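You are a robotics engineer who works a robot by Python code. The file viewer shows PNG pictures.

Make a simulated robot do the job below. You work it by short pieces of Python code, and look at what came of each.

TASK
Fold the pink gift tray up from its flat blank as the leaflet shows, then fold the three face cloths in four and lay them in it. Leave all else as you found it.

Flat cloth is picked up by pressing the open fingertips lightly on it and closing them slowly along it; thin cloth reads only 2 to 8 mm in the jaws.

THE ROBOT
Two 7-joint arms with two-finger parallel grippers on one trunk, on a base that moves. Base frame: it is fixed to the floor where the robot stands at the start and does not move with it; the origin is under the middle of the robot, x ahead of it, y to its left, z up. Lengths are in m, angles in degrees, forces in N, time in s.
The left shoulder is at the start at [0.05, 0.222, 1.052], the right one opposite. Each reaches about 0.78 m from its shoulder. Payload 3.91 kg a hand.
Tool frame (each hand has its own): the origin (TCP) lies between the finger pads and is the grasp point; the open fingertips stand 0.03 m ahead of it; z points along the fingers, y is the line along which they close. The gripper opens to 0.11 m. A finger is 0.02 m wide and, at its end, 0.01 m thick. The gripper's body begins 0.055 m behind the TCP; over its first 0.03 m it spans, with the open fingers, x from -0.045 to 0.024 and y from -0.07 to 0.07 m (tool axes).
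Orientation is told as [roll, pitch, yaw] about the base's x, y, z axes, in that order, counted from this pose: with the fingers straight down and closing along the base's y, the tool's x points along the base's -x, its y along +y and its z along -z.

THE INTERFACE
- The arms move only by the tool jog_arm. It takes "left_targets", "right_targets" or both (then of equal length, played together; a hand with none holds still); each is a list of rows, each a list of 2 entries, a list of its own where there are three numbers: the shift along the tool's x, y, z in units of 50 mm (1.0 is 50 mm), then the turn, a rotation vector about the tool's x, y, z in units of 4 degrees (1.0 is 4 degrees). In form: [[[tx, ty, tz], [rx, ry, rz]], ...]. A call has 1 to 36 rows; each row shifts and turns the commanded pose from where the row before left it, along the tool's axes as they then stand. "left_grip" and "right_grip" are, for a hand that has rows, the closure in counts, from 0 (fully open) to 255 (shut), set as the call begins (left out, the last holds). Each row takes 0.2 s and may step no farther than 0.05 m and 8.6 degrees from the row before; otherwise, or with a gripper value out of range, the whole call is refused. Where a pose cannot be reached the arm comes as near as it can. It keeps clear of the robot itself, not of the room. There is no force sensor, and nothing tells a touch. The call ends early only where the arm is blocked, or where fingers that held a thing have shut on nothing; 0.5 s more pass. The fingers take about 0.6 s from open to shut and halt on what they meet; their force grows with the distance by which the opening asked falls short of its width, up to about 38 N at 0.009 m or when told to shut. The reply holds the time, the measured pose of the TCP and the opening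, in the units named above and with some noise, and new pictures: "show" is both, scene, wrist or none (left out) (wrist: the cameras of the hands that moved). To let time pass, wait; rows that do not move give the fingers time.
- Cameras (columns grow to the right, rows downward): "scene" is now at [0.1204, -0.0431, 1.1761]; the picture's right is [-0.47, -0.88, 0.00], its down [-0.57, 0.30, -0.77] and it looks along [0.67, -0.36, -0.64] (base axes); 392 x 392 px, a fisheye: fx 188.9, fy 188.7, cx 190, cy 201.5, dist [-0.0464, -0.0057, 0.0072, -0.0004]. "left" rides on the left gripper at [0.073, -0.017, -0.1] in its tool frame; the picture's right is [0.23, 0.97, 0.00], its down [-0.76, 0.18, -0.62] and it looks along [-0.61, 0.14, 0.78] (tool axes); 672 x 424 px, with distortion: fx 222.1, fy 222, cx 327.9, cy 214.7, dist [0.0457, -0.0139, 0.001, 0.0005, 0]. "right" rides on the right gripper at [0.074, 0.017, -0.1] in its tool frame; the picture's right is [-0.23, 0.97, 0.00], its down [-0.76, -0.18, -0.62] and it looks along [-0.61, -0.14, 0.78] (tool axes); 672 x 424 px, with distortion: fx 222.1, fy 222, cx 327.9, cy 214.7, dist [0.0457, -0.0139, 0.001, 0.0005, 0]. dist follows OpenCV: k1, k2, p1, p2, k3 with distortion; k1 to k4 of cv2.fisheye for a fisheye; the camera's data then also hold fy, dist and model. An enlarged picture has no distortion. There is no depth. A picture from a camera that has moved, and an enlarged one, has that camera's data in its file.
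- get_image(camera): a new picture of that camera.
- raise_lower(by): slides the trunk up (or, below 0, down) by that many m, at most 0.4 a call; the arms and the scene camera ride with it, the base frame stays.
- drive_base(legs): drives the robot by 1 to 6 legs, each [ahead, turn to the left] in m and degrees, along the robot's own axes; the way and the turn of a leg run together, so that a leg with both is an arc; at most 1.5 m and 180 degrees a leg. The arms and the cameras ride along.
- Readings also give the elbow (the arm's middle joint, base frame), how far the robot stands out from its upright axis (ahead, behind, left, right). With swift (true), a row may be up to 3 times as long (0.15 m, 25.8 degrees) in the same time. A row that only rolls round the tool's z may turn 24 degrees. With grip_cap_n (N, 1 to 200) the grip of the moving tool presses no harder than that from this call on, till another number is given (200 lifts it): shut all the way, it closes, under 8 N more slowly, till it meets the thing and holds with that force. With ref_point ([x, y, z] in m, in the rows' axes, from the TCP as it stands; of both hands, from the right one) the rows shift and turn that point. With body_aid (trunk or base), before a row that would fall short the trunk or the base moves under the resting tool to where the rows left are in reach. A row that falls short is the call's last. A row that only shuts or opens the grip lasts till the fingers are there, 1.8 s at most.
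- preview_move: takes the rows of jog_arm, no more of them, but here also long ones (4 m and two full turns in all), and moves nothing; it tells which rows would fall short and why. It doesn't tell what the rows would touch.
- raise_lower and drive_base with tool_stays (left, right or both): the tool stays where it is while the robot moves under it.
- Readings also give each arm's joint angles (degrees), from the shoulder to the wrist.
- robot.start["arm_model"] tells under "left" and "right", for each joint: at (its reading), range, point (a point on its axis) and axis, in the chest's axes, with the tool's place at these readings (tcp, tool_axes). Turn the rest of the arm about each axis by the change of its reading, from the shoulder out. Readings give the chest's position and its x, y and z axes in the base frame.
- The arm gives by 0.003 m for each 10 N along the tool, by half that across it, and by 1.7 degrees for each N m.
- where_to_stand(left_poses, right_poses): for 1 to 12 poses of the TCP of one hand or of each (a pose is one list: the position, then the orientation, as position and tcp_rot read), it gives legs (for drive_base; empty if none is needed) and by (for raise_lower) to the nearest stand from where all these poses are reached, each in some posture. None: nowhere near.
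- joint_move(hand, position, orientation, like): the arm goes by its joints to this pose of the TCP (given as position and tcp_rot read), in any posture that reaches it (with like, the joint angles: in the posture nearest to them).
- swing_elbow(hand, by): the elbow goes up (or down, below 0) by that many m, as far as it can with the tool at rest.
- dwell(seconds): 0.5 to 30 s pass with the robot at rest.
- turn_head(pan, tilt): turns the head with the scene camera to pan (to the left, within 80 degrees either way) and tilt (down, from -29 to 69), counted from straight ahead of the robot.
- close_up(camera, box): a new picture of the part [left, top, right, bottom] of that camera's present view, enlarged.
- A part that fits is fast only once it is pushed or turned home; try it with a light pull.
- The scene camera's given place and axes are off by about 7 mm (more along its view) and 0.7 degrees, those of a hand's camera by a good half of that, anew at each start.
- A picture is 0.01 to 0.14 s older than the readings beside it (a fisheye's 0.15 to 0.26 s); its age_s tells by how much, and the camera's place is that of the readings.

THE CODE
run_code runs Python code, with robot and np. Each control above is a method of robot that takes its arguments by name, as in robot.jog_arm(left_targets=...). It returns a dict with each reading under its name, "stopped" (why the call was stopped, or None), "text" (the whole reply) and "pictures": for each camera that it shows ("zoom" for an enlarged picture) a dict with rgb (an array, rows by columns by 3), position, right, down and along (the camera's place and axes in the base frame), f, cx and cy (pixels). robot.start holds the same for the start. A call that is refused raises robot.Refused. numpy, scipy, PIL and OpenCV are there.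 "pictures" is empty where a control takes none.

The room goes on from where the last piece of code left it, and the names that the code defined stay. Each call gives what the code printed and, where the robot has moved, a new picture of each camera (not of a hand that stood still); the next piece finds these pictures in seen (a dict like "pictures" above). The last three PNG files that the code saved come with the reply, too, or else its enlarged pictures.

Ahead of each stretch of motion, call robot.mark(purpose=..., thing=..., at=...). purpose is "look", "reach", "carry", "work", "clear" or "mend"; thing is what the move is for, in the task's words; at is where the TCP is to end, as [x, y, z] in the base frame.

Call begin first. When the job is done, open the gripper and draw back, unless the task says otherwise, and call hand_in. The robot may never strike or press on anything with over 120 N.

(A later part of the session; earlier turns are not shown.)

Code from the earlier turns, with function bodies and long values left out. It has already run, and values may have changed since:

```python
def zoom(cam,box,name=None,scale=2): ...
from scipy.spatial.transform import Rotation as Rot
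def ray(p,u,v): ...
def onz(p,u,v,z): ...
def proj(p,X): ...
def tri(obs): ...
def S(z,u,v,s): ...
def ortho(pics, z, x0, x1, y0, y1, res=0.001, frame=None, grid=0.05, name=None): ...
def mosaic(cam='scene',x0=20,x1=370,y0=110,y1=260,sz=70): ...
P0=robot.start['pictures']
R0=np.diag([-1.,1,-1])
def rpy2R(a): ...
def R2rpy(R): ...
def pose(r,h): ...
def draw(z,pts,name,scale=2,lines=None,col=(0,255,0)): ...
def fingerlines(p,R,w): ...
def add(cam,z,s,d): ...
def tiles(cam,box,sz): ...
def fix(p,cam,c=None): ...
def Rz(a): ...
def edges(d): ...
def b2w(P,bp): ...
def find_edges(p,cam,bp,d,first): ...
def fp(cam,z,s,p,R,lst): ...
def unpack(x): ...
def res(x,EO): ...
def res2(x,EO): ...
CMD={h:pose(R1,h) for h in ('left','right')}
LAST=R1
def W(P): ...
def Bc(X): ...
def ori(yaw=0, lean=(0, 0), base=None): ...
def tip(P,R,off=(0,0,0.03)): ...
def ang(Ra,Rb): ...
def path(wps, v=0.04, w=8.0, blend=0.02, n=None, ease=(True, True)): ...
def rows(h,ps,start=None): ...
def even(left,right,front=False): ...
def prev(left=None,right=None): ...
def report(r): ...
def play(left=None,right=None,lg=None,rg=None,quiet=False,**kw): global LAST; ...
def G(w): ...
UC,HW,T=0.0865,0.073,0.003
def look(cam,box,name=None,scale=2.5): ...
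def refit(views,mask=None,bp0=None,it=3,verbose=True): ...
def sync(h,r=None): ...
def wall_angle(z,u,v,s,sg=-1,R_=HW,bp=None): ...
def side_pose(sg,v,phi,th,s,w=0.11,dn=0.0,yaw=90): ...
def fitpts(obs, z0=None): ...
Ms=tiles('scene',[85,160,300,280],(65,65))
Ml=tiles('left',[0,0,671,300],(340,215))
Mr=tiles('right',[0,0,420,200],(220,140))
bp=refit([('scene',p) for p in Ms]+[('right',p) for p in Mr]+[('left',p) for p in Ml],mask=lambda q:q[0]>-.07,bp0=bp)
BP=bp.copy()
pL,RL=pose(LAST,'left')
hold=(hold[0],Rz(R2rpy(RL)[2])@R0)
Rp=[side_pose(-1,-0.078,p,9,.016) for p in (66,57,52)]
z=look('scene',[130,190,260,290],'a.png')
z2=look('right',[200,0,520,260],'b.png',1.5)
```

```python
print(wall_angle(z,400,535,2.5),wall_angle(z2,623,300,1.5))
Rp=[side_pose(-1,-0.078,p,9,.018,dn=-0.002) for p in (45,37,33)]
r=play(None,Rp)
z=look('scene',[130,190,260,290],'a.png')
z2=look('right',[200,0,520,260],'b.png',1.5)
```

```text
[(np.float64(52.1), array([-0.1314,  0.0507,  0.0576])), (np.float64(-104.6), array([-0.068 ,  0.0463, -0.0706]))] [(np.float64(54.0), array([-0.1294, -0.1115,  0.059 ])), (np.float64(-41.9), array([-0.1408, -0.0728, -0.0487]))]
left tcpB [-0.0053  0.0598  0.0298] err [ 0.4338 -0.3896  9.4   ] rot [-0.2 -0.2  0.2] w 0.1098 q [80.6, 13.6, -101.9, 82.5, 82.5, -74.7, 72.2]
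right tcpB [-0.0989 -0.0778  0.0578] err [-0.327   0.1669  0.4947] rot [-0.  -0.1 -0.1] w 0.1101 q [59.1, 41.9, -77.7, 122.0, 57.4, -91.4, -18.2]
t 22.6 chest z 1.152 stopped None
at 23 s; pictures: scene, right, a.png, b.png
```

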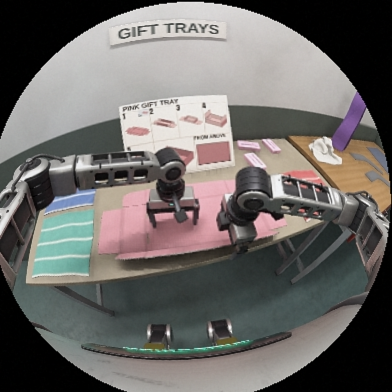

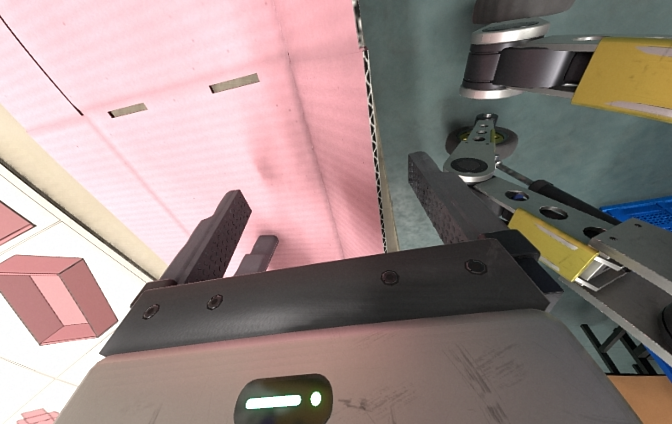

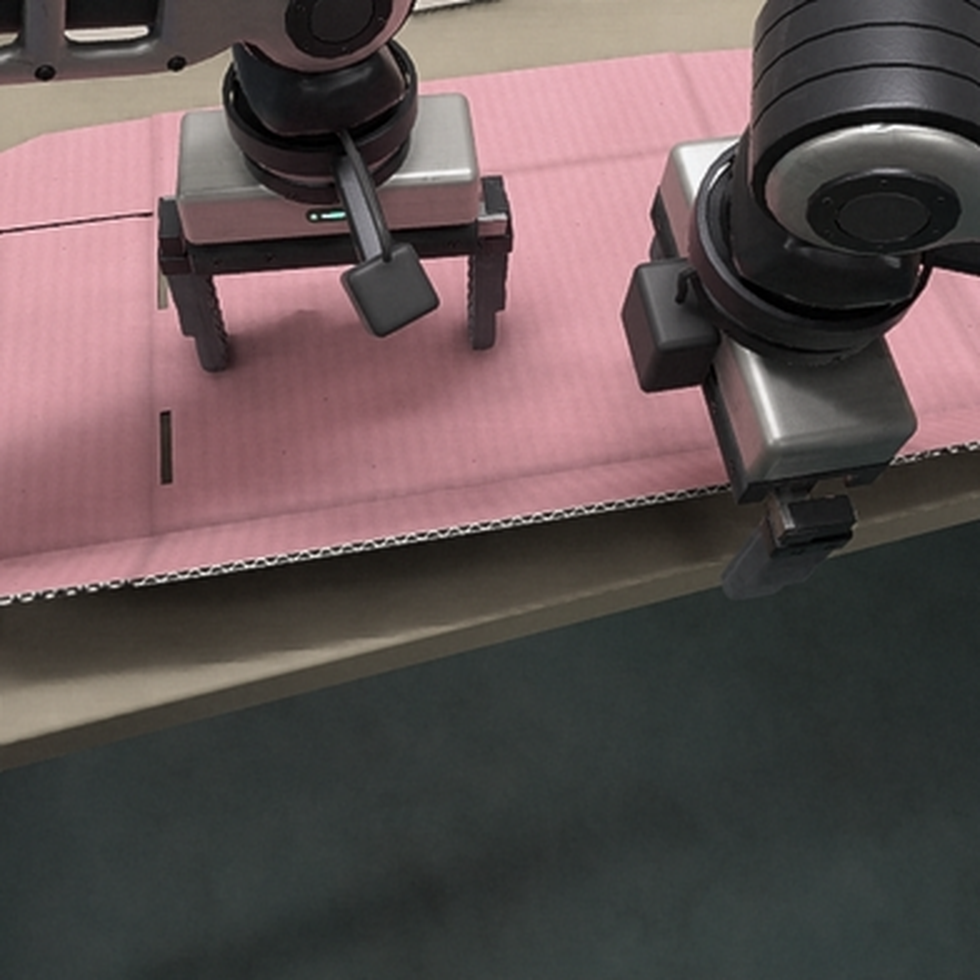

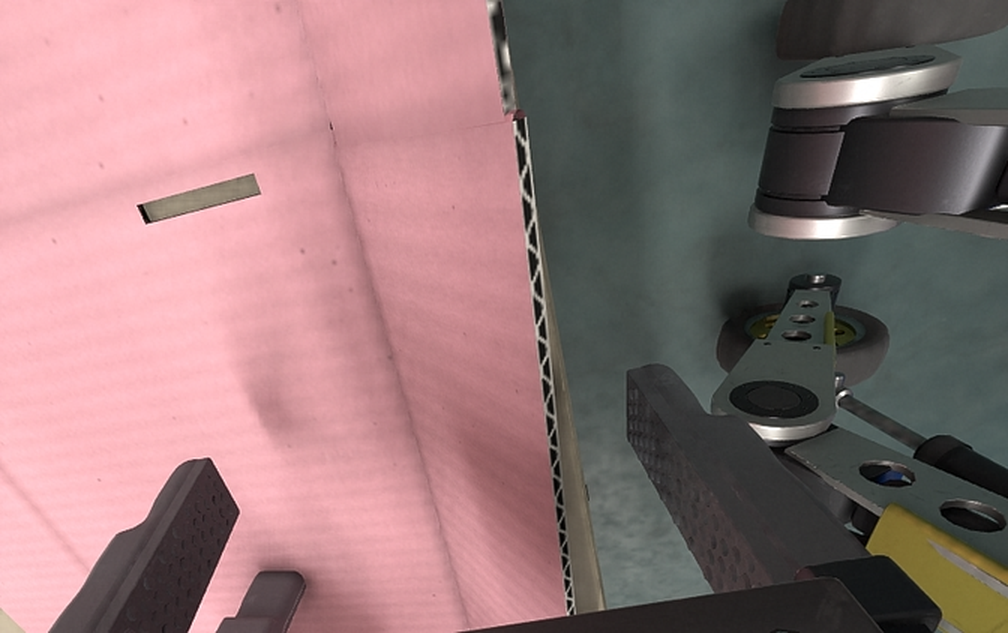

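```python
CMD['right']=(CMD['right'][0]+Rz(BP[3])@np.array([-.0003,.0002,.0005]),CMD['right'][1])
seq=[(42,9,.019),(54,9,.018),(68,9,.016),(83,9,.014),(98,8,.013),(112,7,.012),(125,6,.012),(137,5,.012),(147,4,.012),(153,4,.012),(154,4,.012),(154,4,.012)]
Rp=[side_pose(-1,-0.078,p,t,s) for p,t,s in seq]
robot.mark(purpose='work',thing='pink gift tray: over-bend the near long wall to set its crease',at=Rp[-1][0].tolist())
r=play(None,Rp)
z=look('scene',[130,190,260,290],'a.png')
z2=look('right',[150,0,470,260],'b.png',1.5)
```

```text
left tcpB [-0.0046  0.0592  0.0298] err [ 1.1471 -1.0071  9.4   ] rot [-0.2 -0.4  0.5] w 0.1098 q [80.6, 13.4, -102.0, 82.3, 82.3, -74.6, 72.3]
right tcpB [ 0.0182 -0.0783  0.0676] err [-1.8253 -0.2963  5.3488] rot [0.1 1.5 0.3] w 0.1101 q [66.5, 28.7, -74.0, 88.2, 67.7, -91.8, -39.0]
t 25.2 chest z 1.152 stopped None
at 26 s; pictures: scene, right, a.png, b.png
```

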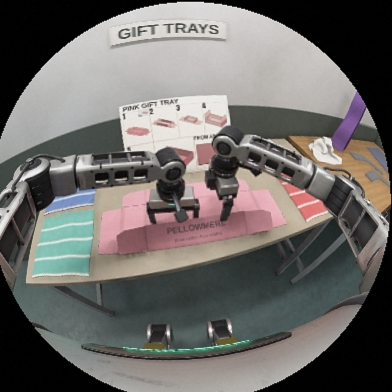

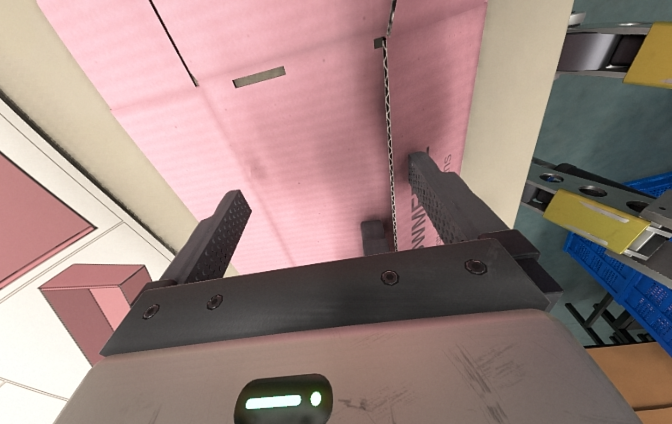

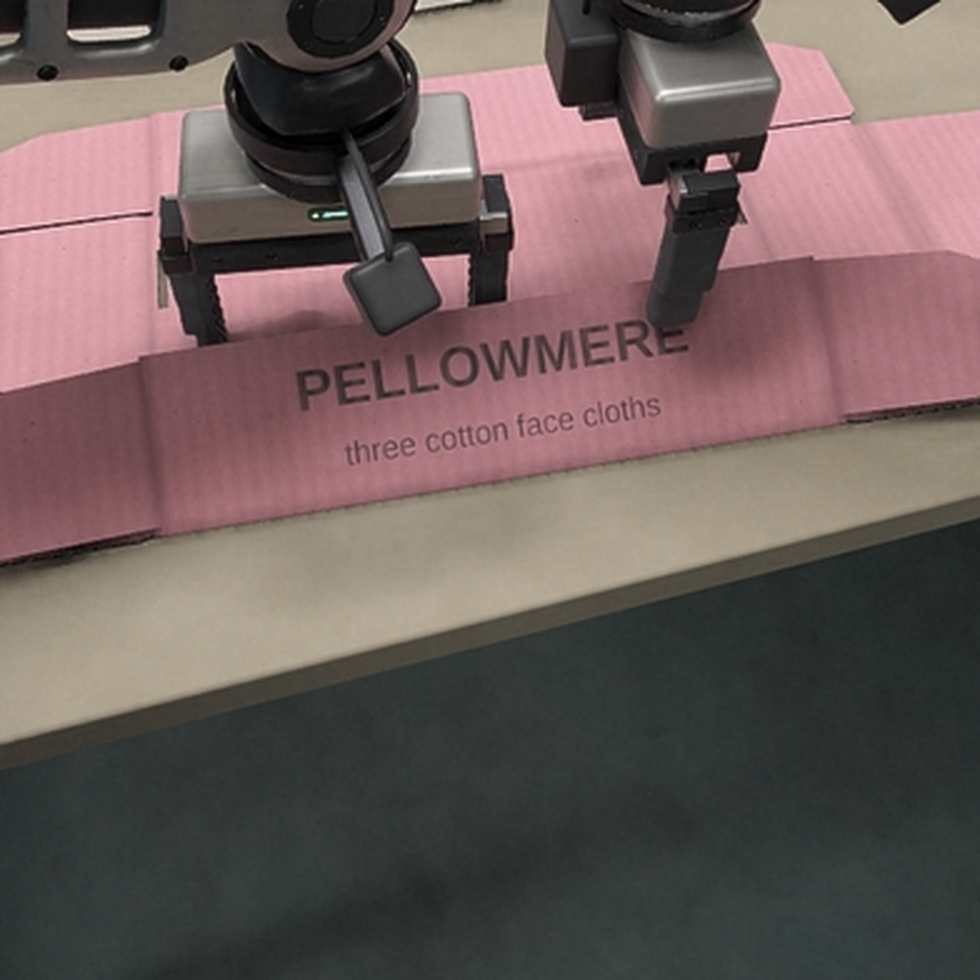

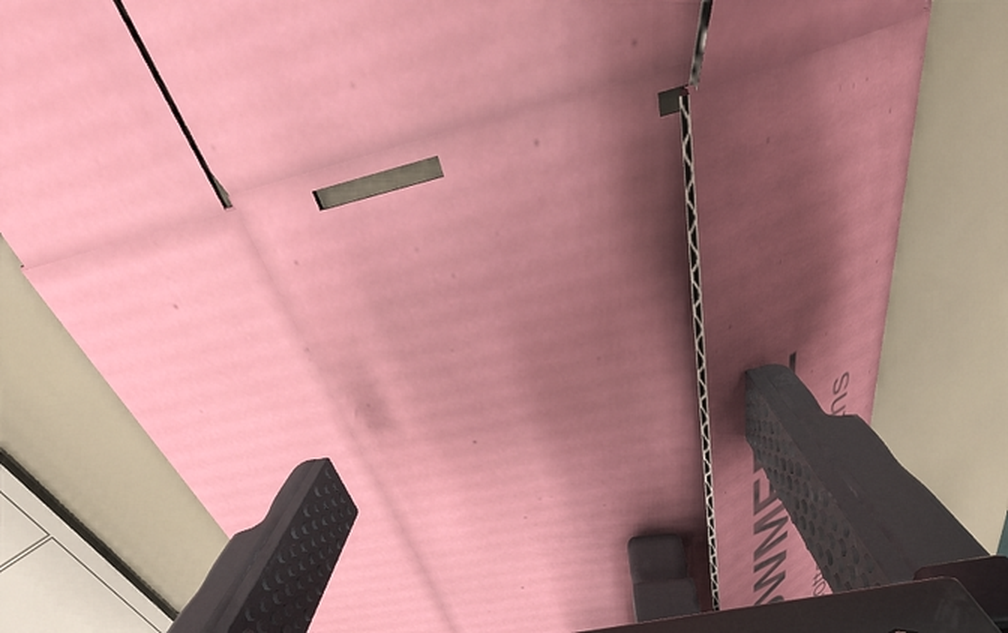

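```python
def getpose(mask=lambda q:q[0]>-.01,hands=('left','right'),bp0=None):
    V=[('scene',p) for p in tiles('scene',[85,160,300,280],(65,65))]
    for h in hands: V+=[(h,p) for p in tiles(h,[0,0,671,280],(240,150))]
    b=refit(V,mask=mask,bp0=bp0);print('moved',Bc(b[:3]),round(b[3]-BP[3],2));return b
BP=getpose()
print(wall_angle(z,280,335,2.5),wall_angle(z,760,263,2.5))
print(wall_angle(z2,686,200,1.5),wall_angle(z2,702,500,1.5))
Rp=[side_pose(-1,-0.078,p,t,.012) for p,t in ((143,4),(130,5),(115,6),(100,7),(86,8),(74,9),(68,9))]
robot.mark(purpose='work',thing='pink gift tray: let the near long wall come back',at=Rp[-1][0].tolist())
r=play(None,Rp)
z=look('scene',[130,190,260,290],'a.png')
z2=look('right',[200,0,520,260],'b.png',1.5)
```

```text
fit [  0.5945  -0.3074   0.8032 -16.1866] 99 0.4682034281942027 mm
moved [0.0027 0.0002 0.    ] 0.92
[(np.float64(135.0), array([-0.0349,  0.0872,  0.0516])), (np.float64(153.1), array([-0.0214,  0.088 ,  0.0331]))] [(np.float64(135.7), array([-0.0342, -0.1188,  0.051 ])), (np.float64(152.3), array([-0.0218, -0.1266,  0.0339]))]
[(np.float64(144.1), array([-0.0273, -0.1298,  0.0428])), (np.float64(-128.5), array([-0.0411, -0.1104, -0.0572]))] [(np.float64(145.5), array([-0.0263, -0.0541,  0.0413])), (np.float64(-131.0), array([-0.0386,  0.0224, -0.0551]))]
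left tcpB [-0.0062  0.059   0.0298] err [ 1.2546 -1.0936  9.4   ] rot [-0.2 -0.3  0.5] w 0.1098 q [80.7, 13.5, -101.9, 82.5, 82.5, -74.8, 72.4]
right tcpB [-0.0651 -0.0781  0.0928] err [-0.4401 -0.138   0.1698] rot [-0.1 -0.1 -0.1] w 0.1101 q [65.1, 39.5, -74.9, 115.9, 63.9, -93.6, -23.5]
t 27.6 chest z 1.1509 stopped None
at 28 s; pictures: scene, right, a.png, b.png
```

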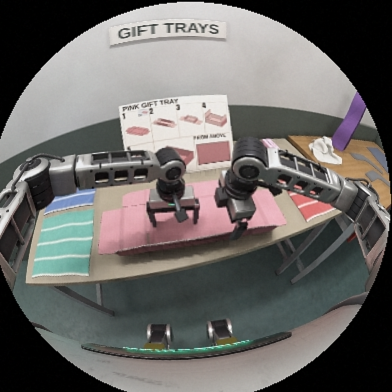

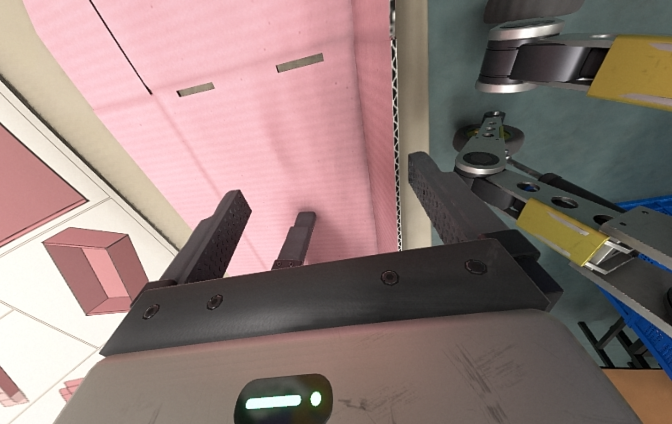

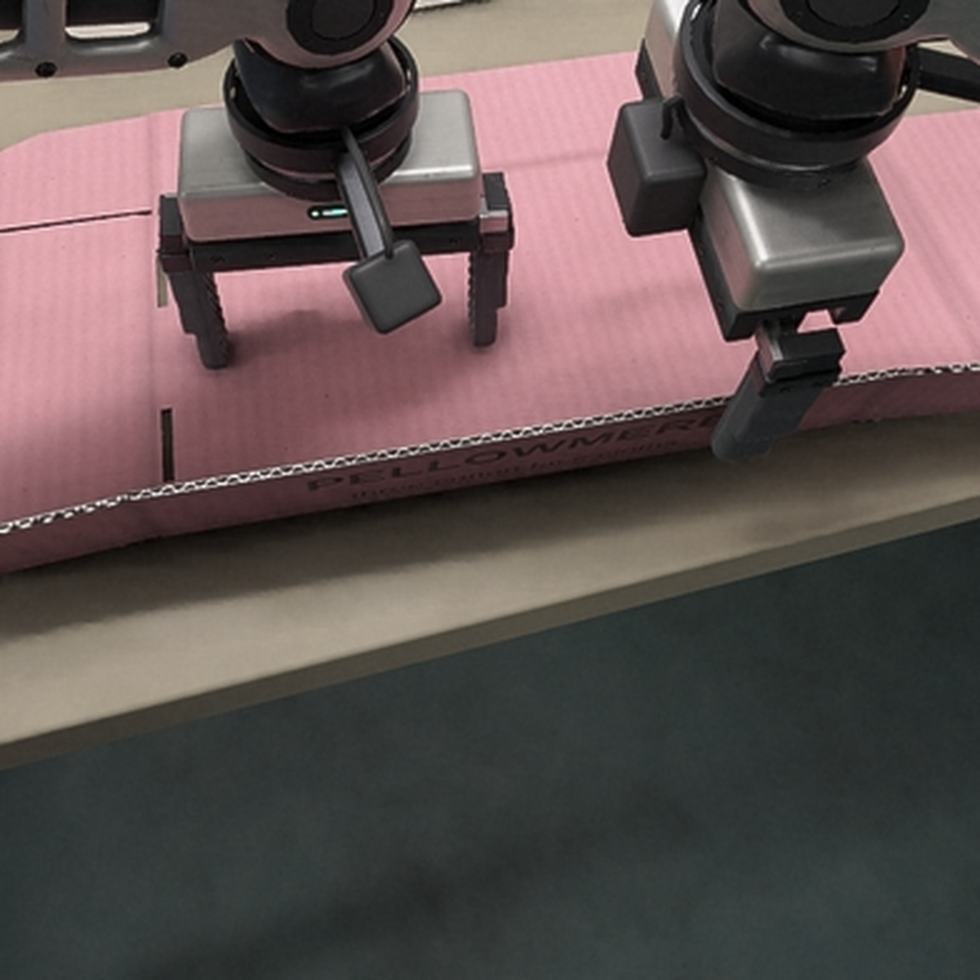

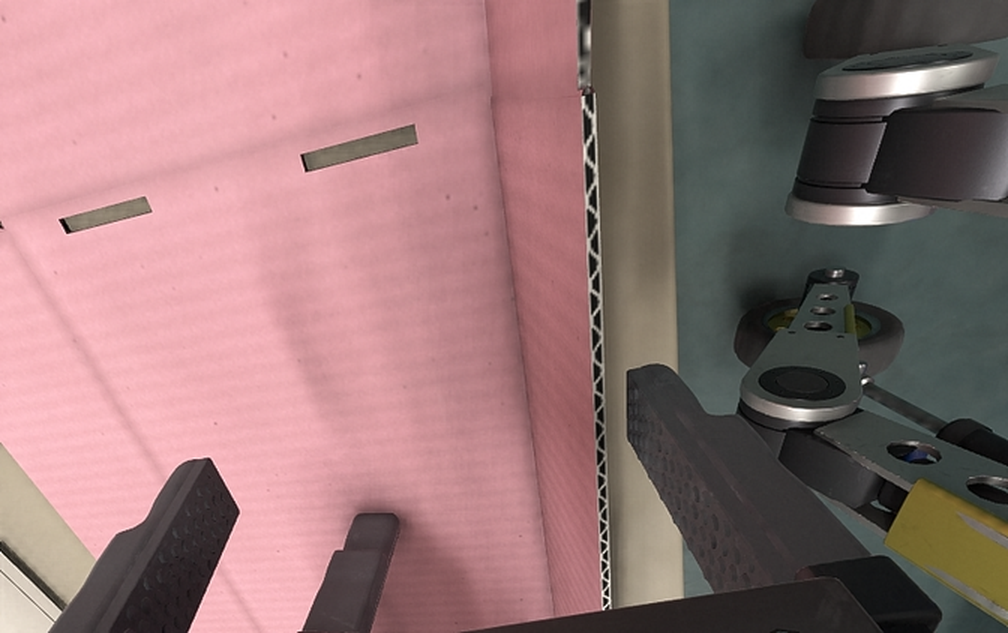

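```python
print(wall_angle(z,400,448,2.5),wall_angle(z2,588,300,1.5))
za=look('scene',[95,205,165,275],'a.png');zb=look('scene',[230,195,300,265],'b.png')
zc=look('left',[336,0,671,212],'c.png',1.5)
```

```text
[(np.float64(74.2), array([-0.1064,  0.048 ,  0.0702])), (np.float64(-134.2), array([-0.0356,  0.0412, -0.0523]))] [(np.float64(74.3), array([-0.1063, -0.1117,  0.0703])), (np.float64(-68.7), array([-0.113 , -0.0638, -0.068 ]))]
at 28 s; pictures: a.png, b.png, c.png
```

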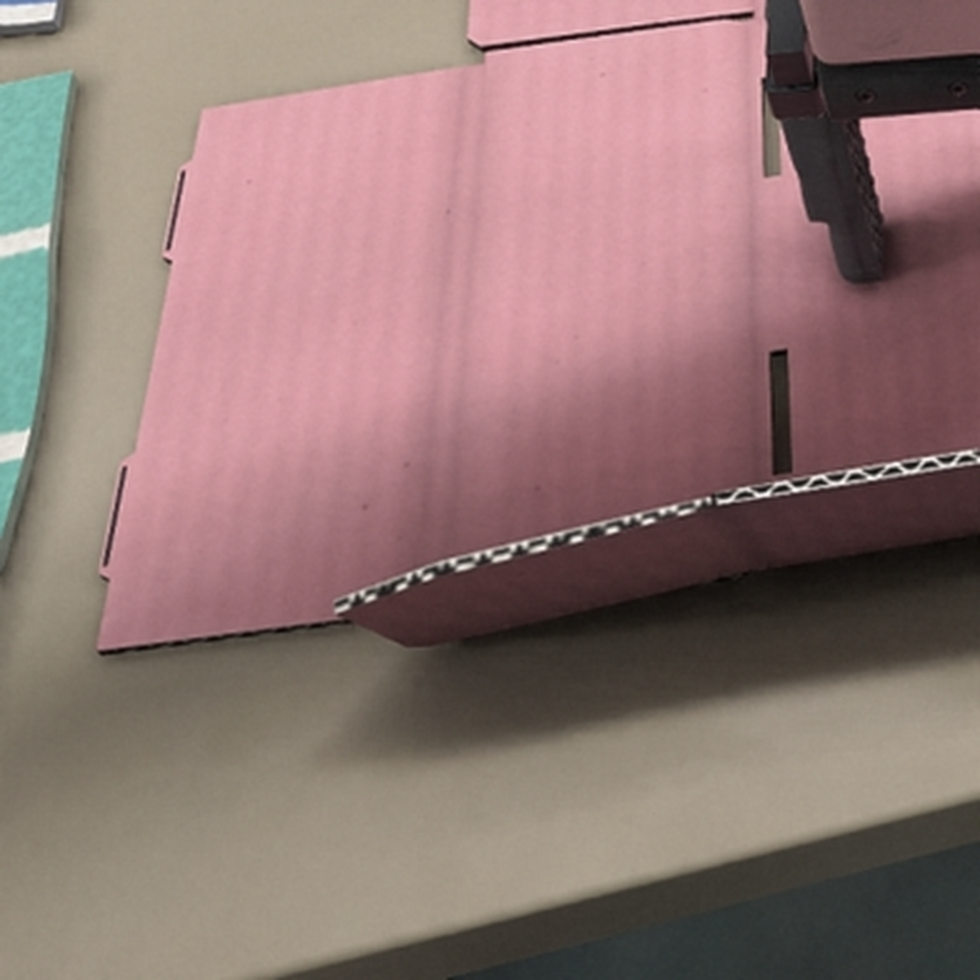

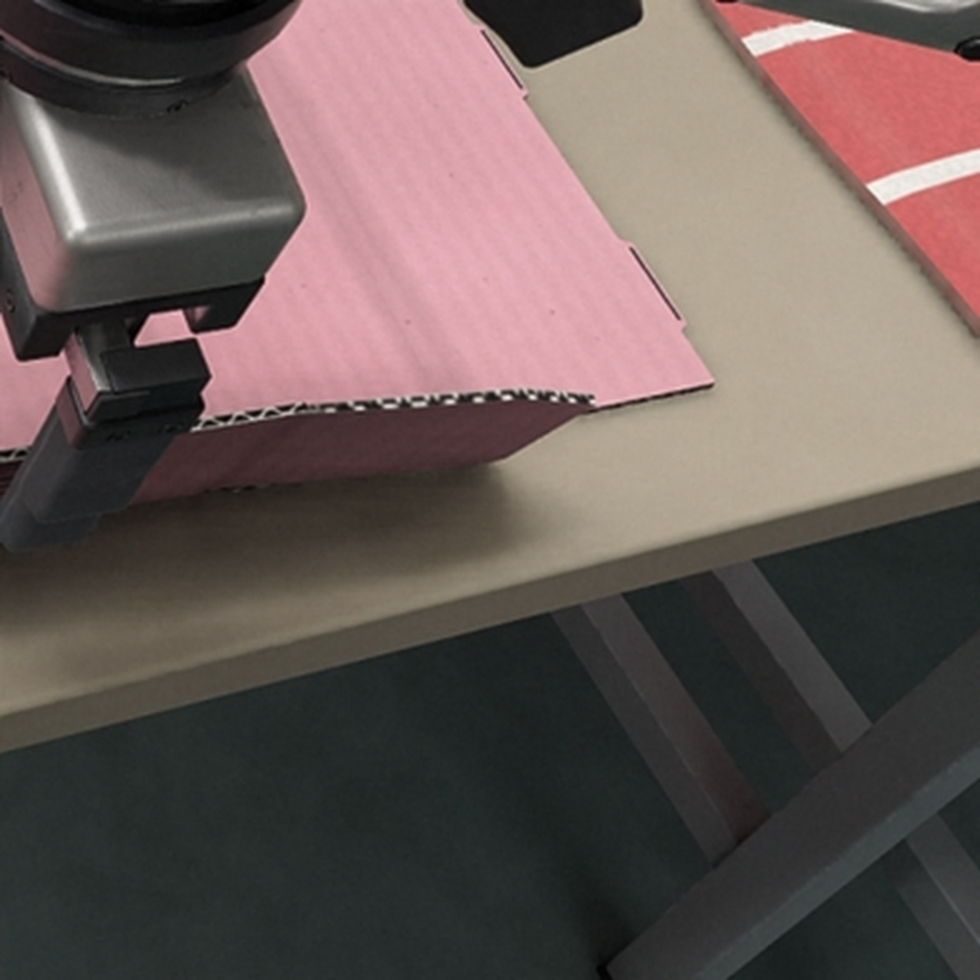

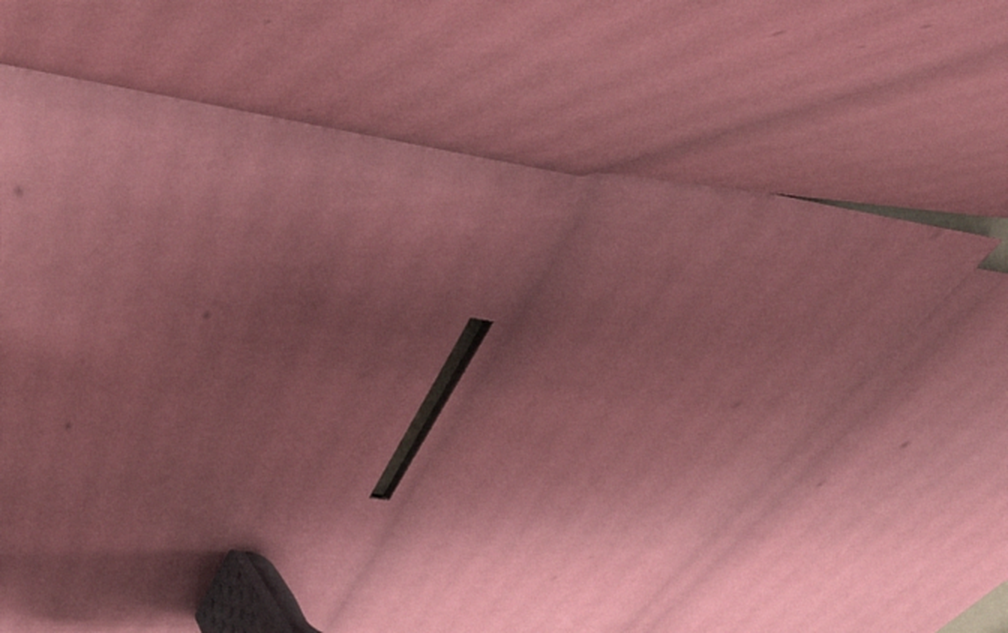

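```python
for uv in ((588,300),(601,300)):
    d=ray(z2,uv[0]/1.5,uv[1]/1.5)@Rz(BP[3]);o=Bc(z2['position']);print(o+d*(0.070-o[2])/d[2])
CMD['right']=(CMD['right'][0]+Rz(BP[3])@np.array([-.0004,-.0001,.0002]),CMD['right'][1])
def far_pose(phi,th,itf,v=-0.072,low=0.0):
    # inner tip edge of the far finger at the foot of the wall's cut edge, itf = radial interference
    f=np.radians(phi);d=np.array([np.cos(f),0,np.sin(f)]);no=np.array([np.sin(f),0,-np.cos(f)])
    P=np.array([UC,v,0])+(HW-itf)*d+(0.0025+low)*no
    R=ori(90,(th,0));return tip(P,R,(0,-0.055,0.03))
f0=far_pose(0,4.5,-0.006,low=0.0015)
up=lambda q,h,du=0,dv=0:(q[0]+Rz(BP[3])@np.array([du,dv,h]),q[1])
Rp=path([CMD['right'],up(CMD['right'],0.04),(W((0.03,-0.075,0.125)),ori(90,(0,0))),up(f0,0.04,0.002),up(f0,0.008)],v=0.035,blend=0.012)+[up(f0,0.003),f0]
print(len(Rp),Bc(f0[0]))
prev(None,Rp+[far_pose(p,4.5+p/8,0.005) for p in range(0,60,10)]);
```

```text
[-0.1063 -0.1115  0.07  ]
[-0.1089 -0.1111  0.07  ]
11 [ 0.113  -0.072   0.0302]
every row is in reach
at 28 s; pictures: scene
```

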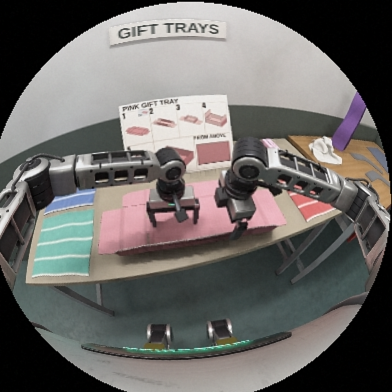

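```python
pL,RL=pose(LAST,'left');yL=R2rpy(RL)[2]-BP[3]
hold=(np.r_[pL[:2],0.8031+0.03-0.0112]+Rz(BP[3])@np.array([.0004,0,0]),ori(yL,(0,-1.0)))
robot.mark(purpose='reach',thing='pink gift tray: edge of the far long wall',at=f0[0].tolist())
r=play([CMD['left']]*(len(Rp)-2)+[hold],Rp)
z2=look('right',[150,100,330,260],'b.png',1.5)
z=look('scene',[165,165,245,225],'a.png')
```

```text
left tcpB [-0.0061  0.0587  0.0298] err [-0.3164 -0.2881 11.1   ] rot [-1.1  0.  -0.1] w 0.1095 q [80.6, 13.2, -101.8, 81.9, 82.8, -75.0, 72.0]
right tcpB [ 0.1137 -0.0717  0.0305] err [0.6838 0.2602 0.2772] rot [ 0.2 -0.3 -0.1] w 0.1101 q [72.4, 2.8, -74.3, 31.6, 70.2, -86.5, -67.9]
t 30.6 chest z 1.1509 stopped None
at 31 s; pictures: scene, right, b.png, a.png
```

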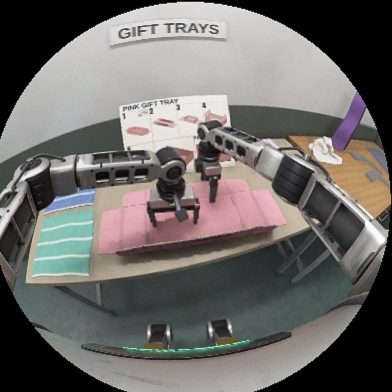

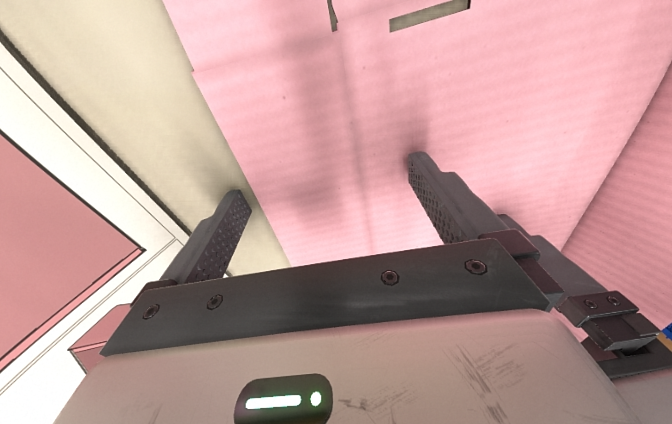

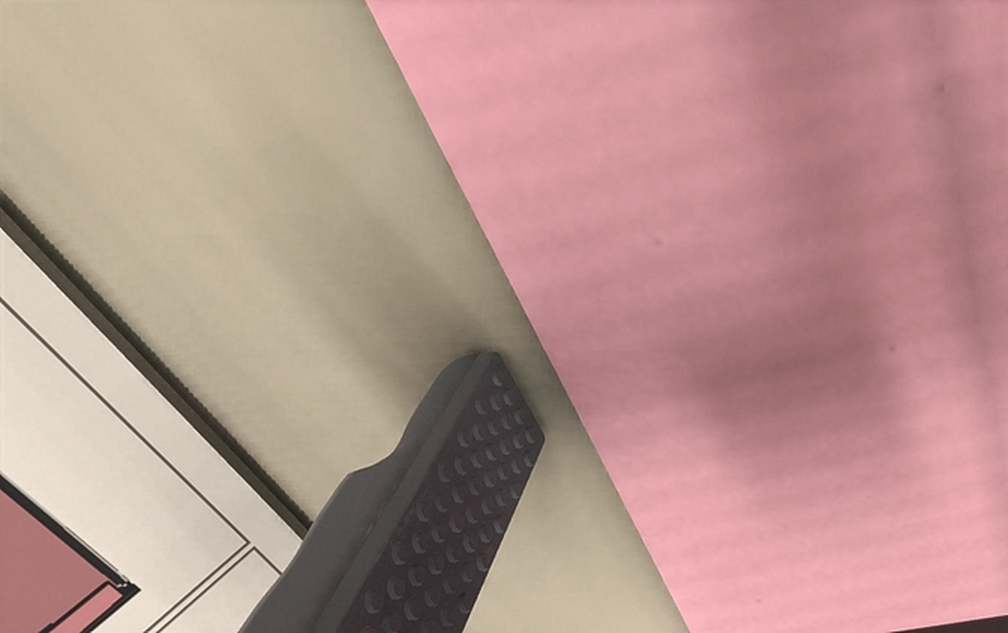

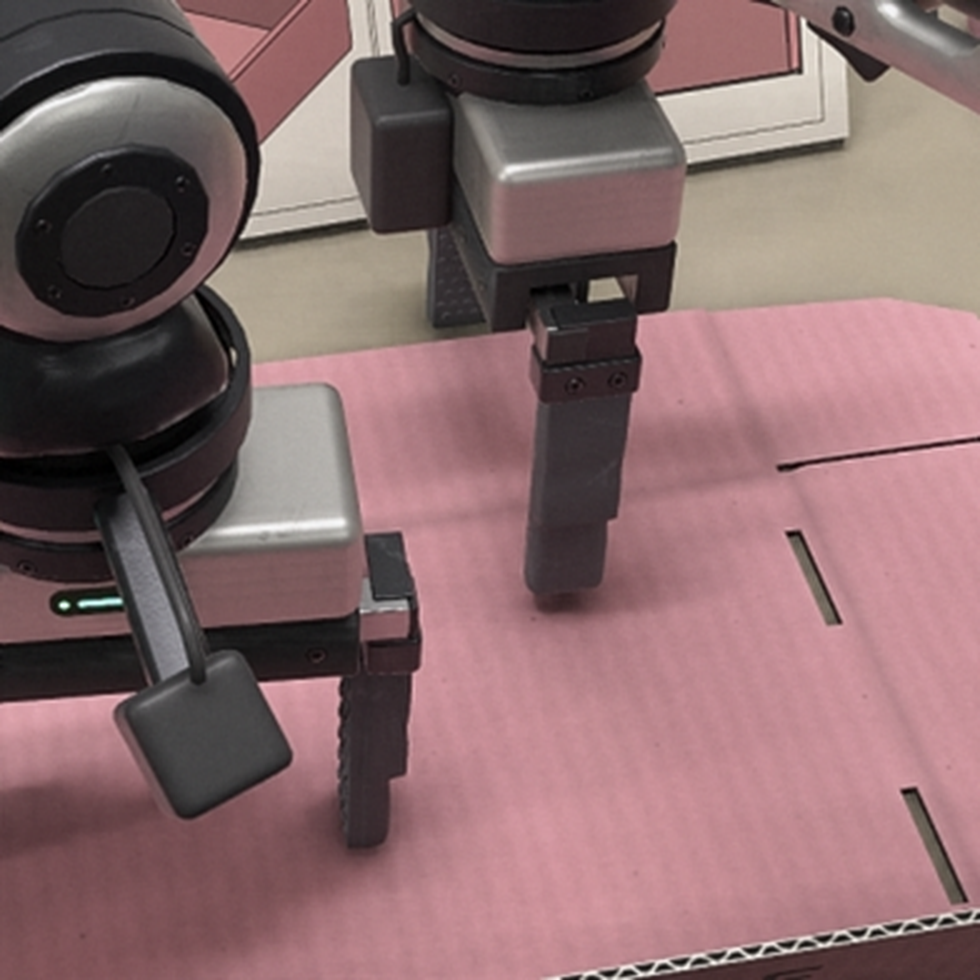

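```python
print([Bc(onz(z2,u/1.5,v/1.5,0.8031)) for u,v in ((520,300),(600,455))],[Bc(onz(z2,u/1.5,v/1.5,0.8005)) for u,v in ((498,353),(545,438))])
Rp=[far_pose(0,4.5,-0.002,low=0.002),far_pose(0,4.5,0.001,low=0.0022),far_pose(0,4.5,0.003,low=0.0024),far_pose(0,4.5,0.005,low=0.0024)]
Rp+=[far_pose(p,4.5+p/8,0.0055,low=0.0015) for p in (1,3,5,7,9,11.5,14,16.5)]
robot.mark(purpose='work',thing='pink gift tray: lift the far long wall by its edge',at=Rp[-1][0].tolist())
r=play(None,Rp)
z2=look('right',[150,100,330,260],'b.png',1.5)
z=look('scene',[165,165,245,225],'a.png')
```

```text
[array([ 0.1587, -0.0902, -0.0001]), array([ 0.1587, -0.057 , -0.0001])] [array([ 0.1678, -0.0807, -0.0027]), array([ 0.1678, -0.0617, -0.0027])]
left tcpB [-0.0065  0.0578  0.0298] err [-0.6696 -1.2237 11.1   ] rot [-1.1  0.  -0.4] w 0.1095 q [80.6, 13.1, -101.8, 81.8, 82.8, -75.0, 71.7]
right tcpB [ 0.101  -0.0727  0.0505] err [-0.1675 -0.7275 -0.925 ] rot [-0.  -0.2 -0.1] w 0.1101 q [73.0, 6.2, -73.3, 39.2, 71.0, -91.8, -64.3]
t 33.7 chest z 1.1509 stopped None
at 34 s; pictures: scene, right, b.png, a.png
```

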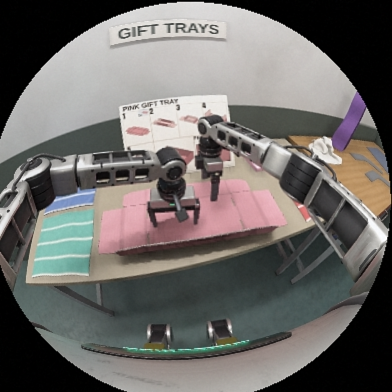

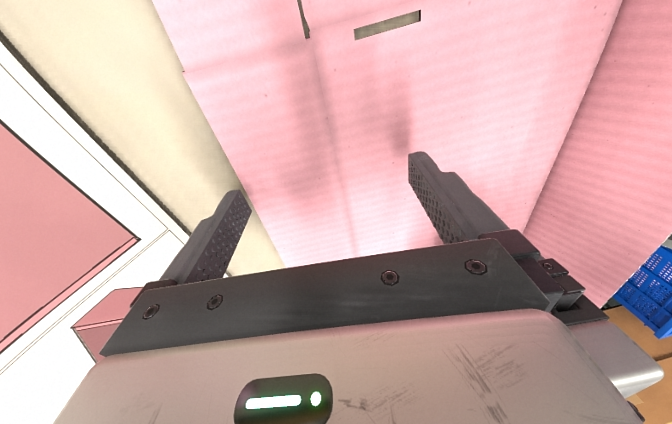

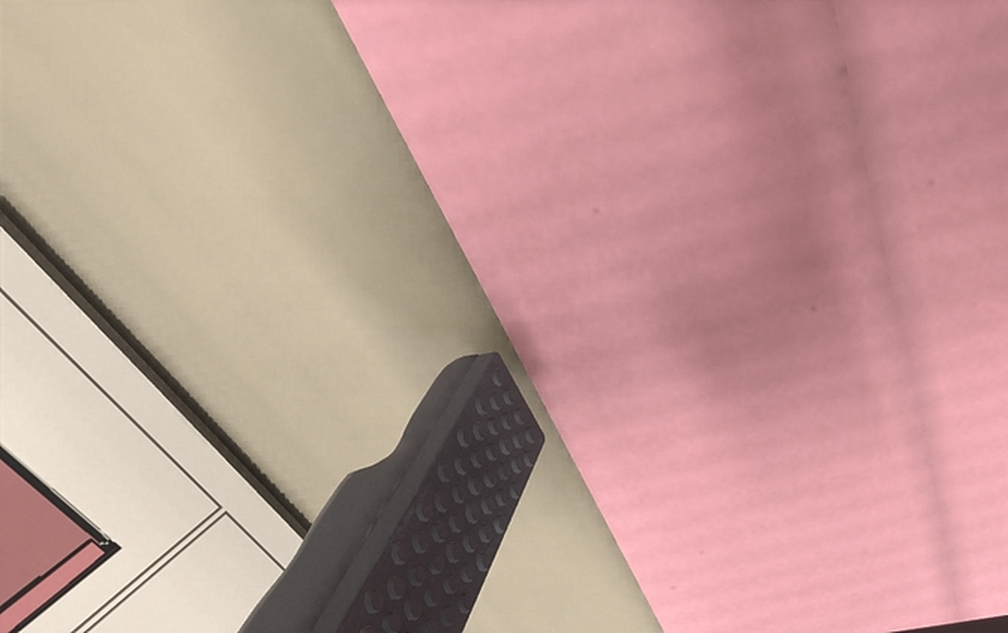

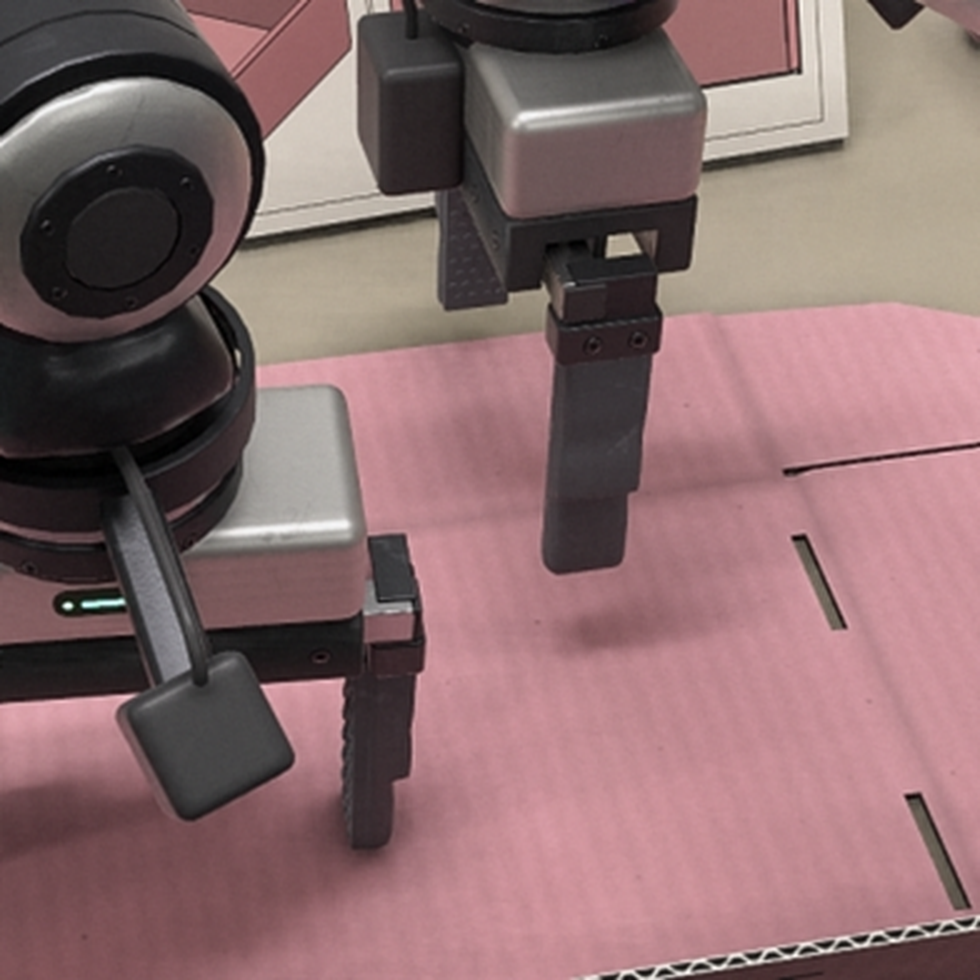

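```python
BP=getpose()
zt=look('scene',[30,250,200,300]);
Ms=[fix(p,'scene') for p in tiles('scene',[20,130,350,290],(70,70))]
ortho(Ms,0.8004,-0.25,0.4,-0.7,0.75,0.001,frame=(BP[:2],BP[3]),grid=0.05,name='a.png');
print(wall_angle(z,800,938,2.5))
zl=look('scene',[205,90,245,180],'b.png',2.5)
```

```text
fit [  0.5931  -0.3082   0.8032 -16.6107] 113 0.4567812967902208 mm
moved [-0.0011 -0.0011  0.    ] -0.42
[(np.float64(74.8), array([-0.1056, -0.0742,  0.0705])), (np.float64(-135.1), array([-0.0348, -0.1186, -0.0515]))]
at 34 s; pictures: a.png, b.png
```

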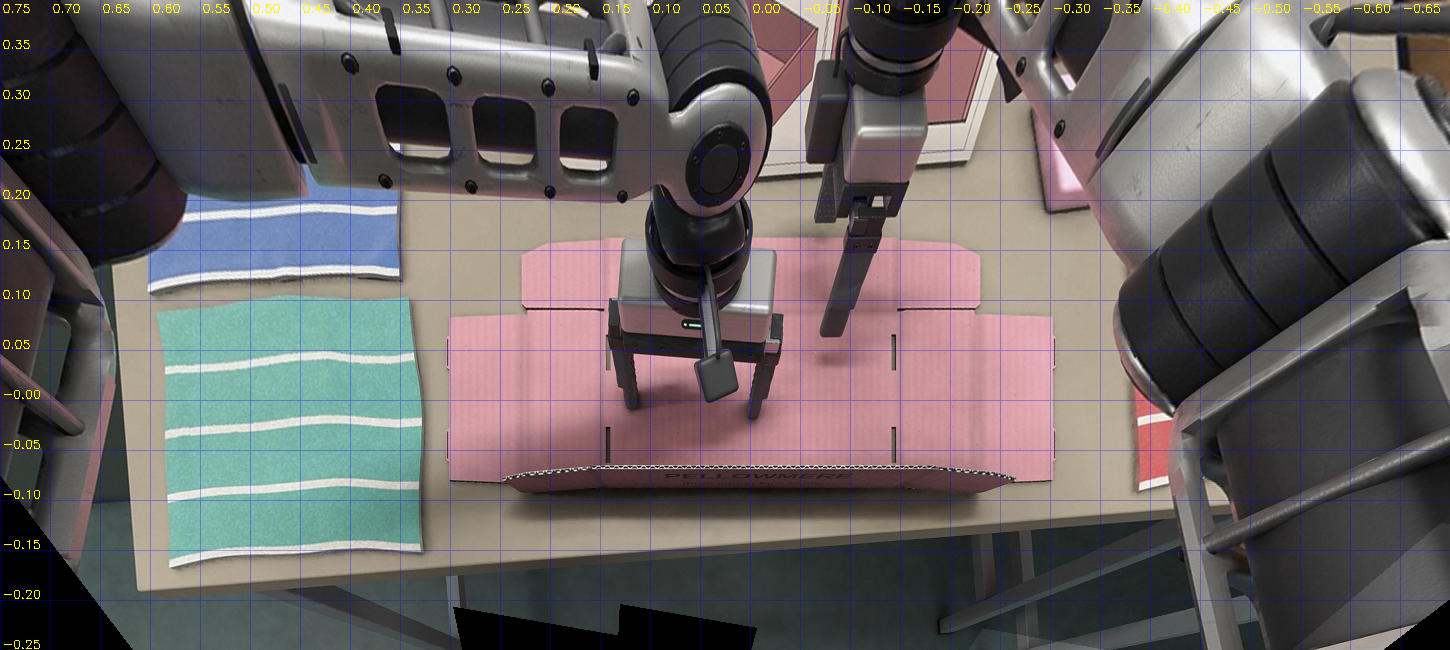

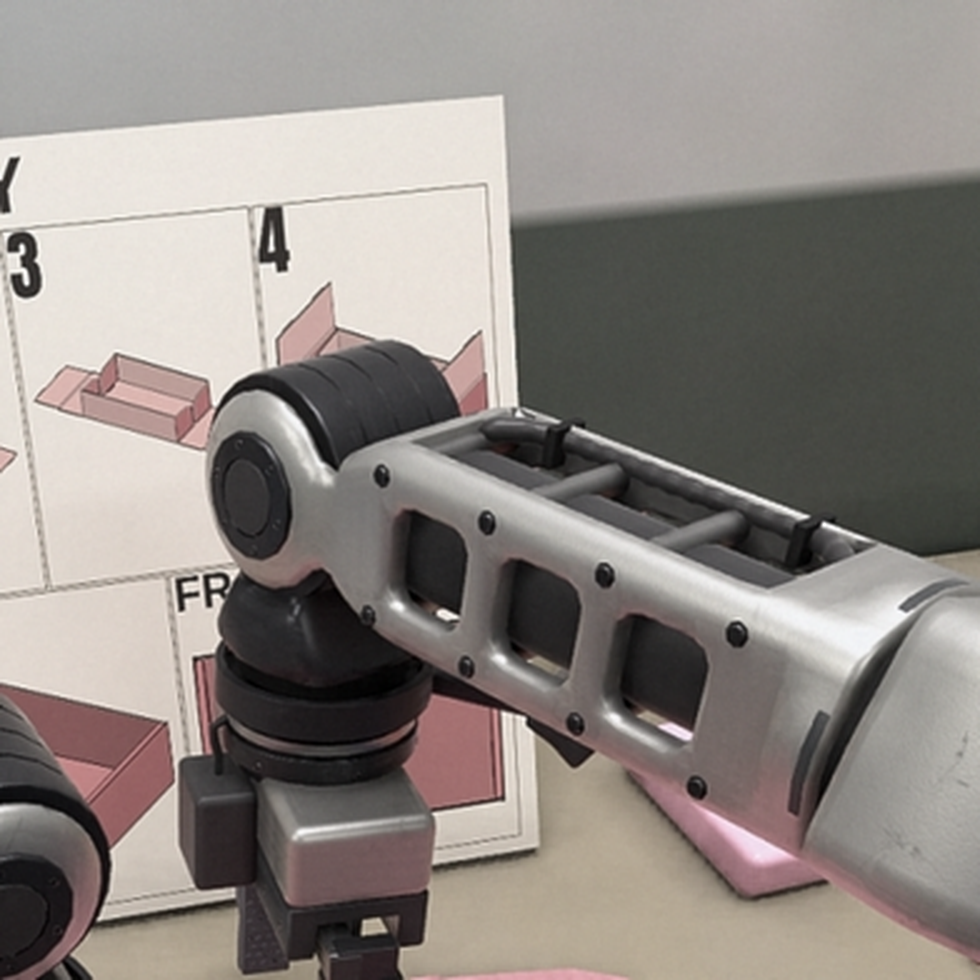

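```python
z0=dict(P0['scene']);z0.pop('model');z0.pop('fy');z0.update(f=544.6,cx=234.5,cy=452.4);z0=fix(z0,'scene')
X,e=tri([(z0,331,90),S(zl,502,96,2.5)]);print(Bc(X),e,Bc(onz(zl,538/2.5,850/2.5,0.8004)))
TF=np.r_[W((-0.1424,0,0))[:2],0.8004,BP[3]+4.45];print(TF)
def near_pinch(phi,rad=0.036,v=0.03,yaw=-90,bp=None):
    global BP
    keep=BP
    if bp is not None: BP=bp
    f=np.radians(phi);d=np.array([-np.cos(f),0,np.sin(f)]);no=np.array([-np.sin(f),0,-np.cos(f)])
    q=tip(np.array([-UC,v,0])+rad*d+0.00135*no,ori(yaw,(-(90-phi),0)));BP=keep;return q
g=near_pinch(74.5);gpre=near_pinch(74.5,rad=0.082)
l0=tip((-0.006,0.058,0.0),CMD['left'][1])
Lp=path([CMD['left'],tip((-0.006,0.058,0.03),ori(-12)),tip((-0.03,0.045,0.088),ori(-55,(-3,0))),gpre,g],v=0.03,blend=0.012)
print(len(Lp))
BT=np.r_[b2w((0.099,-0.015),TF)[0][:2],BP[2],TF[3]]
prev(Lp+path([g,near_pinch(57,bp=BT)]));
```

```text
[ 0.391  -0.2076  0.2604] [0.0015, 0.0015] [ 0.2381 -0.2178 -0.0028]
[  0.4567  -0.2675   0.8004 -12.1607]
15
every row is in reach
at 34 s; pictures: scene
```

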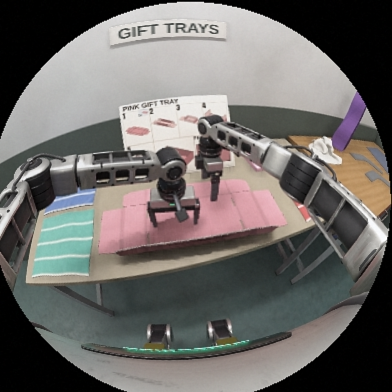

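```python
gpre=near_pinch(74.5,rad=0.092)
Lp=path([CMD['left'],tip((-0.006,0.058,0.035),ori(-10)),tip((-0.03,0.045,0.097),ori(-55,(-3,0))),gpre,g],v=0.03,blend=0.01)
robot.mark(purpose='mend',thing='pink gift tray: pinch the near wall to tip the blank',at=g[0].tolist())
r=play(Lp,None)
r=play([g],None,lg=255)
```

```text
left tcpB [-0.1059  0.03    0.0631] err [-0.4895  0.0419 -0.1388] rot [-0.2  0.  -0.1] w 0.1101 q [89.9, 7.8, -109.0, 110.6, 67.9, -77.8, 23.0]
right tcpB [ 0.1044 -0.0708  0.0503] err [ 1.6098 -0.7219 -1.125 ] rot [ 0.1 -0.1 -0.1] w 0.1101 q [74.3, 6.6, -75.6, 39.6, 73.5, -91.6, -63.9]
t 37.1 chest z 1.1463 stopped None
left tcpB [-0.106   0.0301  0.0634] err [-0.5181  0.1377  0.1612] rot [-0.3 -0.2  0. ] w 0.0021 q [89.9, 7.8, -109.0, 110.7, 67.7, -77.8, 23.3]
right tcpB [ 0.1043 -0.0709  0.0502] err [ 1.514  -0.7504 -1.225 ] rot [ 0.1 -0.1 -0.1] w 0.1101 q [74.3, 6.6, -75.6, 39.6, 73.5, -91.6, -63.9]
t 38.4 chest z 1.1463 stopped None
at 38 s; pictures: scene, left
```

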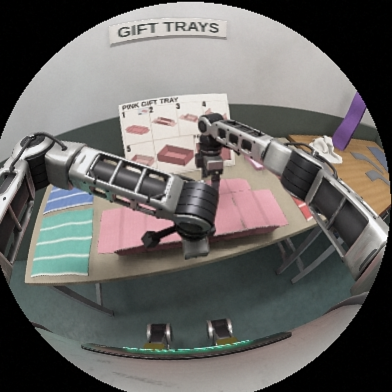

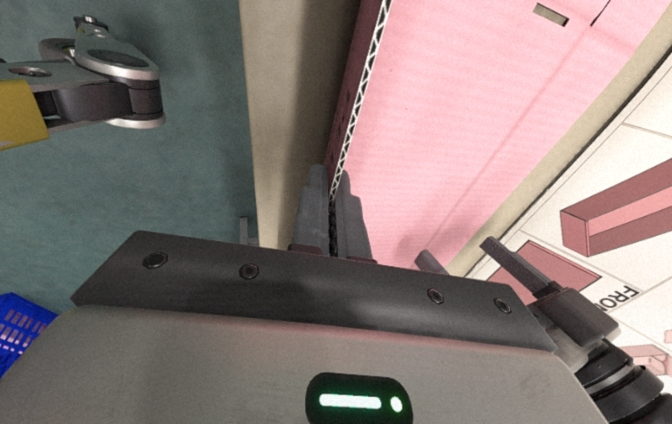

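```python
BPold=BP.copy();BP=BT.copy()
def far_under(th,tipu,tiph,v=-0.08): return tip((tipu,v,tiph),ori(90,(th,0)),(0,-0.055,0.03))
w1=far_under(25,0.171,0.008);w2=far_under(36,0.147,0.006)
prev(None,path([CMD['right'],w1,w2]));
def asl(q): return list(map(float,q[0]))+list(map(float,R2rpy(q[1])))
print(robot.where_to_stand(right_poses=[asl(w1),asl(w2)],left_poses=[asl(near_pinch(57))])['text'])
def wrist(q): return q[0]-q[1][:,2]*0.19
for hd in (-22,-12,-9,-6):
    c=np.array([0.182,-0.0975,1.146]);print(hd,[round(np.linalg.norm(wrist(q)-(c+Rz(hd)@[0.05,-0.222,0])),3) for q in (w1,w2,pose(LAST,'right'))])
```

```text
right hand would fall short: row 2, 3, 4 (row 2: the arm is stretched; short by 0.001 m and 3.0 degrees; no clear posture reaches the last pose from here; it does with the base 0.1 m ahead and 0.0 to the left; it does with the tool turned by [-6.0, -29.0, 0.0] degrees about the base axes; with body_aid the robot looks for a place from which the rows are in reach)
legs: [[0.0, -63.4], [0.1677, 0.0], [0.0, 93.4]]
by: -0.1
-22 [np.float64(0.617), np.float64(0.637), np.float64(0.565)]
-12 [np.float64(0.578), np.float64(0.598), np.float64(0.526)]
-9 [np.float64(0.567), np.float64(0.587), np.float64(0.515)]
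-6 [np.float64(0.555), np.float64(0.576), np.float64(0.504)]
at 38 s; pictures: scene
```

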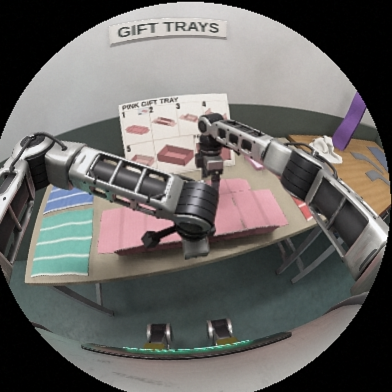

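```python
robot.mark(purpose='reach',thing='pink gift tray: far long wall',at=w2[0].tolist())
r=robot.drive_base(legs=[[0.015,16]],tool_stays='both');LAST=r;print(r['robot x, y, heading']);report(r)
sync('left');sync('right')
g1=near_pinch(70);g2=near_pinch(58)
Lp=path([CMD['left'],up(g1,0.001),up(g2,0.001)],v=0.012,w=4,blend=0.005)
Rp=path([CMD['right'],far_under(15,0.20,0.022),far_under(25,0.175,0.009)],n=len(Lp),blend=0.005)
print(len(Lp),Bc(CMD['right'][0]+CMD['right'][1]@[0,-.055,.03]))
prev(Lp,Rp+path([w1,w2]));
```

```text
[0.1977, -0.0982, -5.7]
left tcpB [-0.0611  0.0413  0.0635] err [-1.2382 -0.6964  0.2612] rot [-0.2  0.1  0.1] w 0.0021 q [87.5, -8.1, -106.5, 100.3, 68.9, -77.4, 12.8]
right tcpB [ 0.1408 -0.0754  0.0503] err [ 0.7534 -1.4252 -1.125 ] rot [-0.1 -0.3  0.2] w 0.1101 q [66.4, 39.7, -71.1, 75.3, 76.1, -93.3, -47.0]
t 41.7 chest z 1.1463 stopped None
9 [ 0.192  -0.0789  0.0144]
every row is in reach
at 42 s; pictures: scene
```

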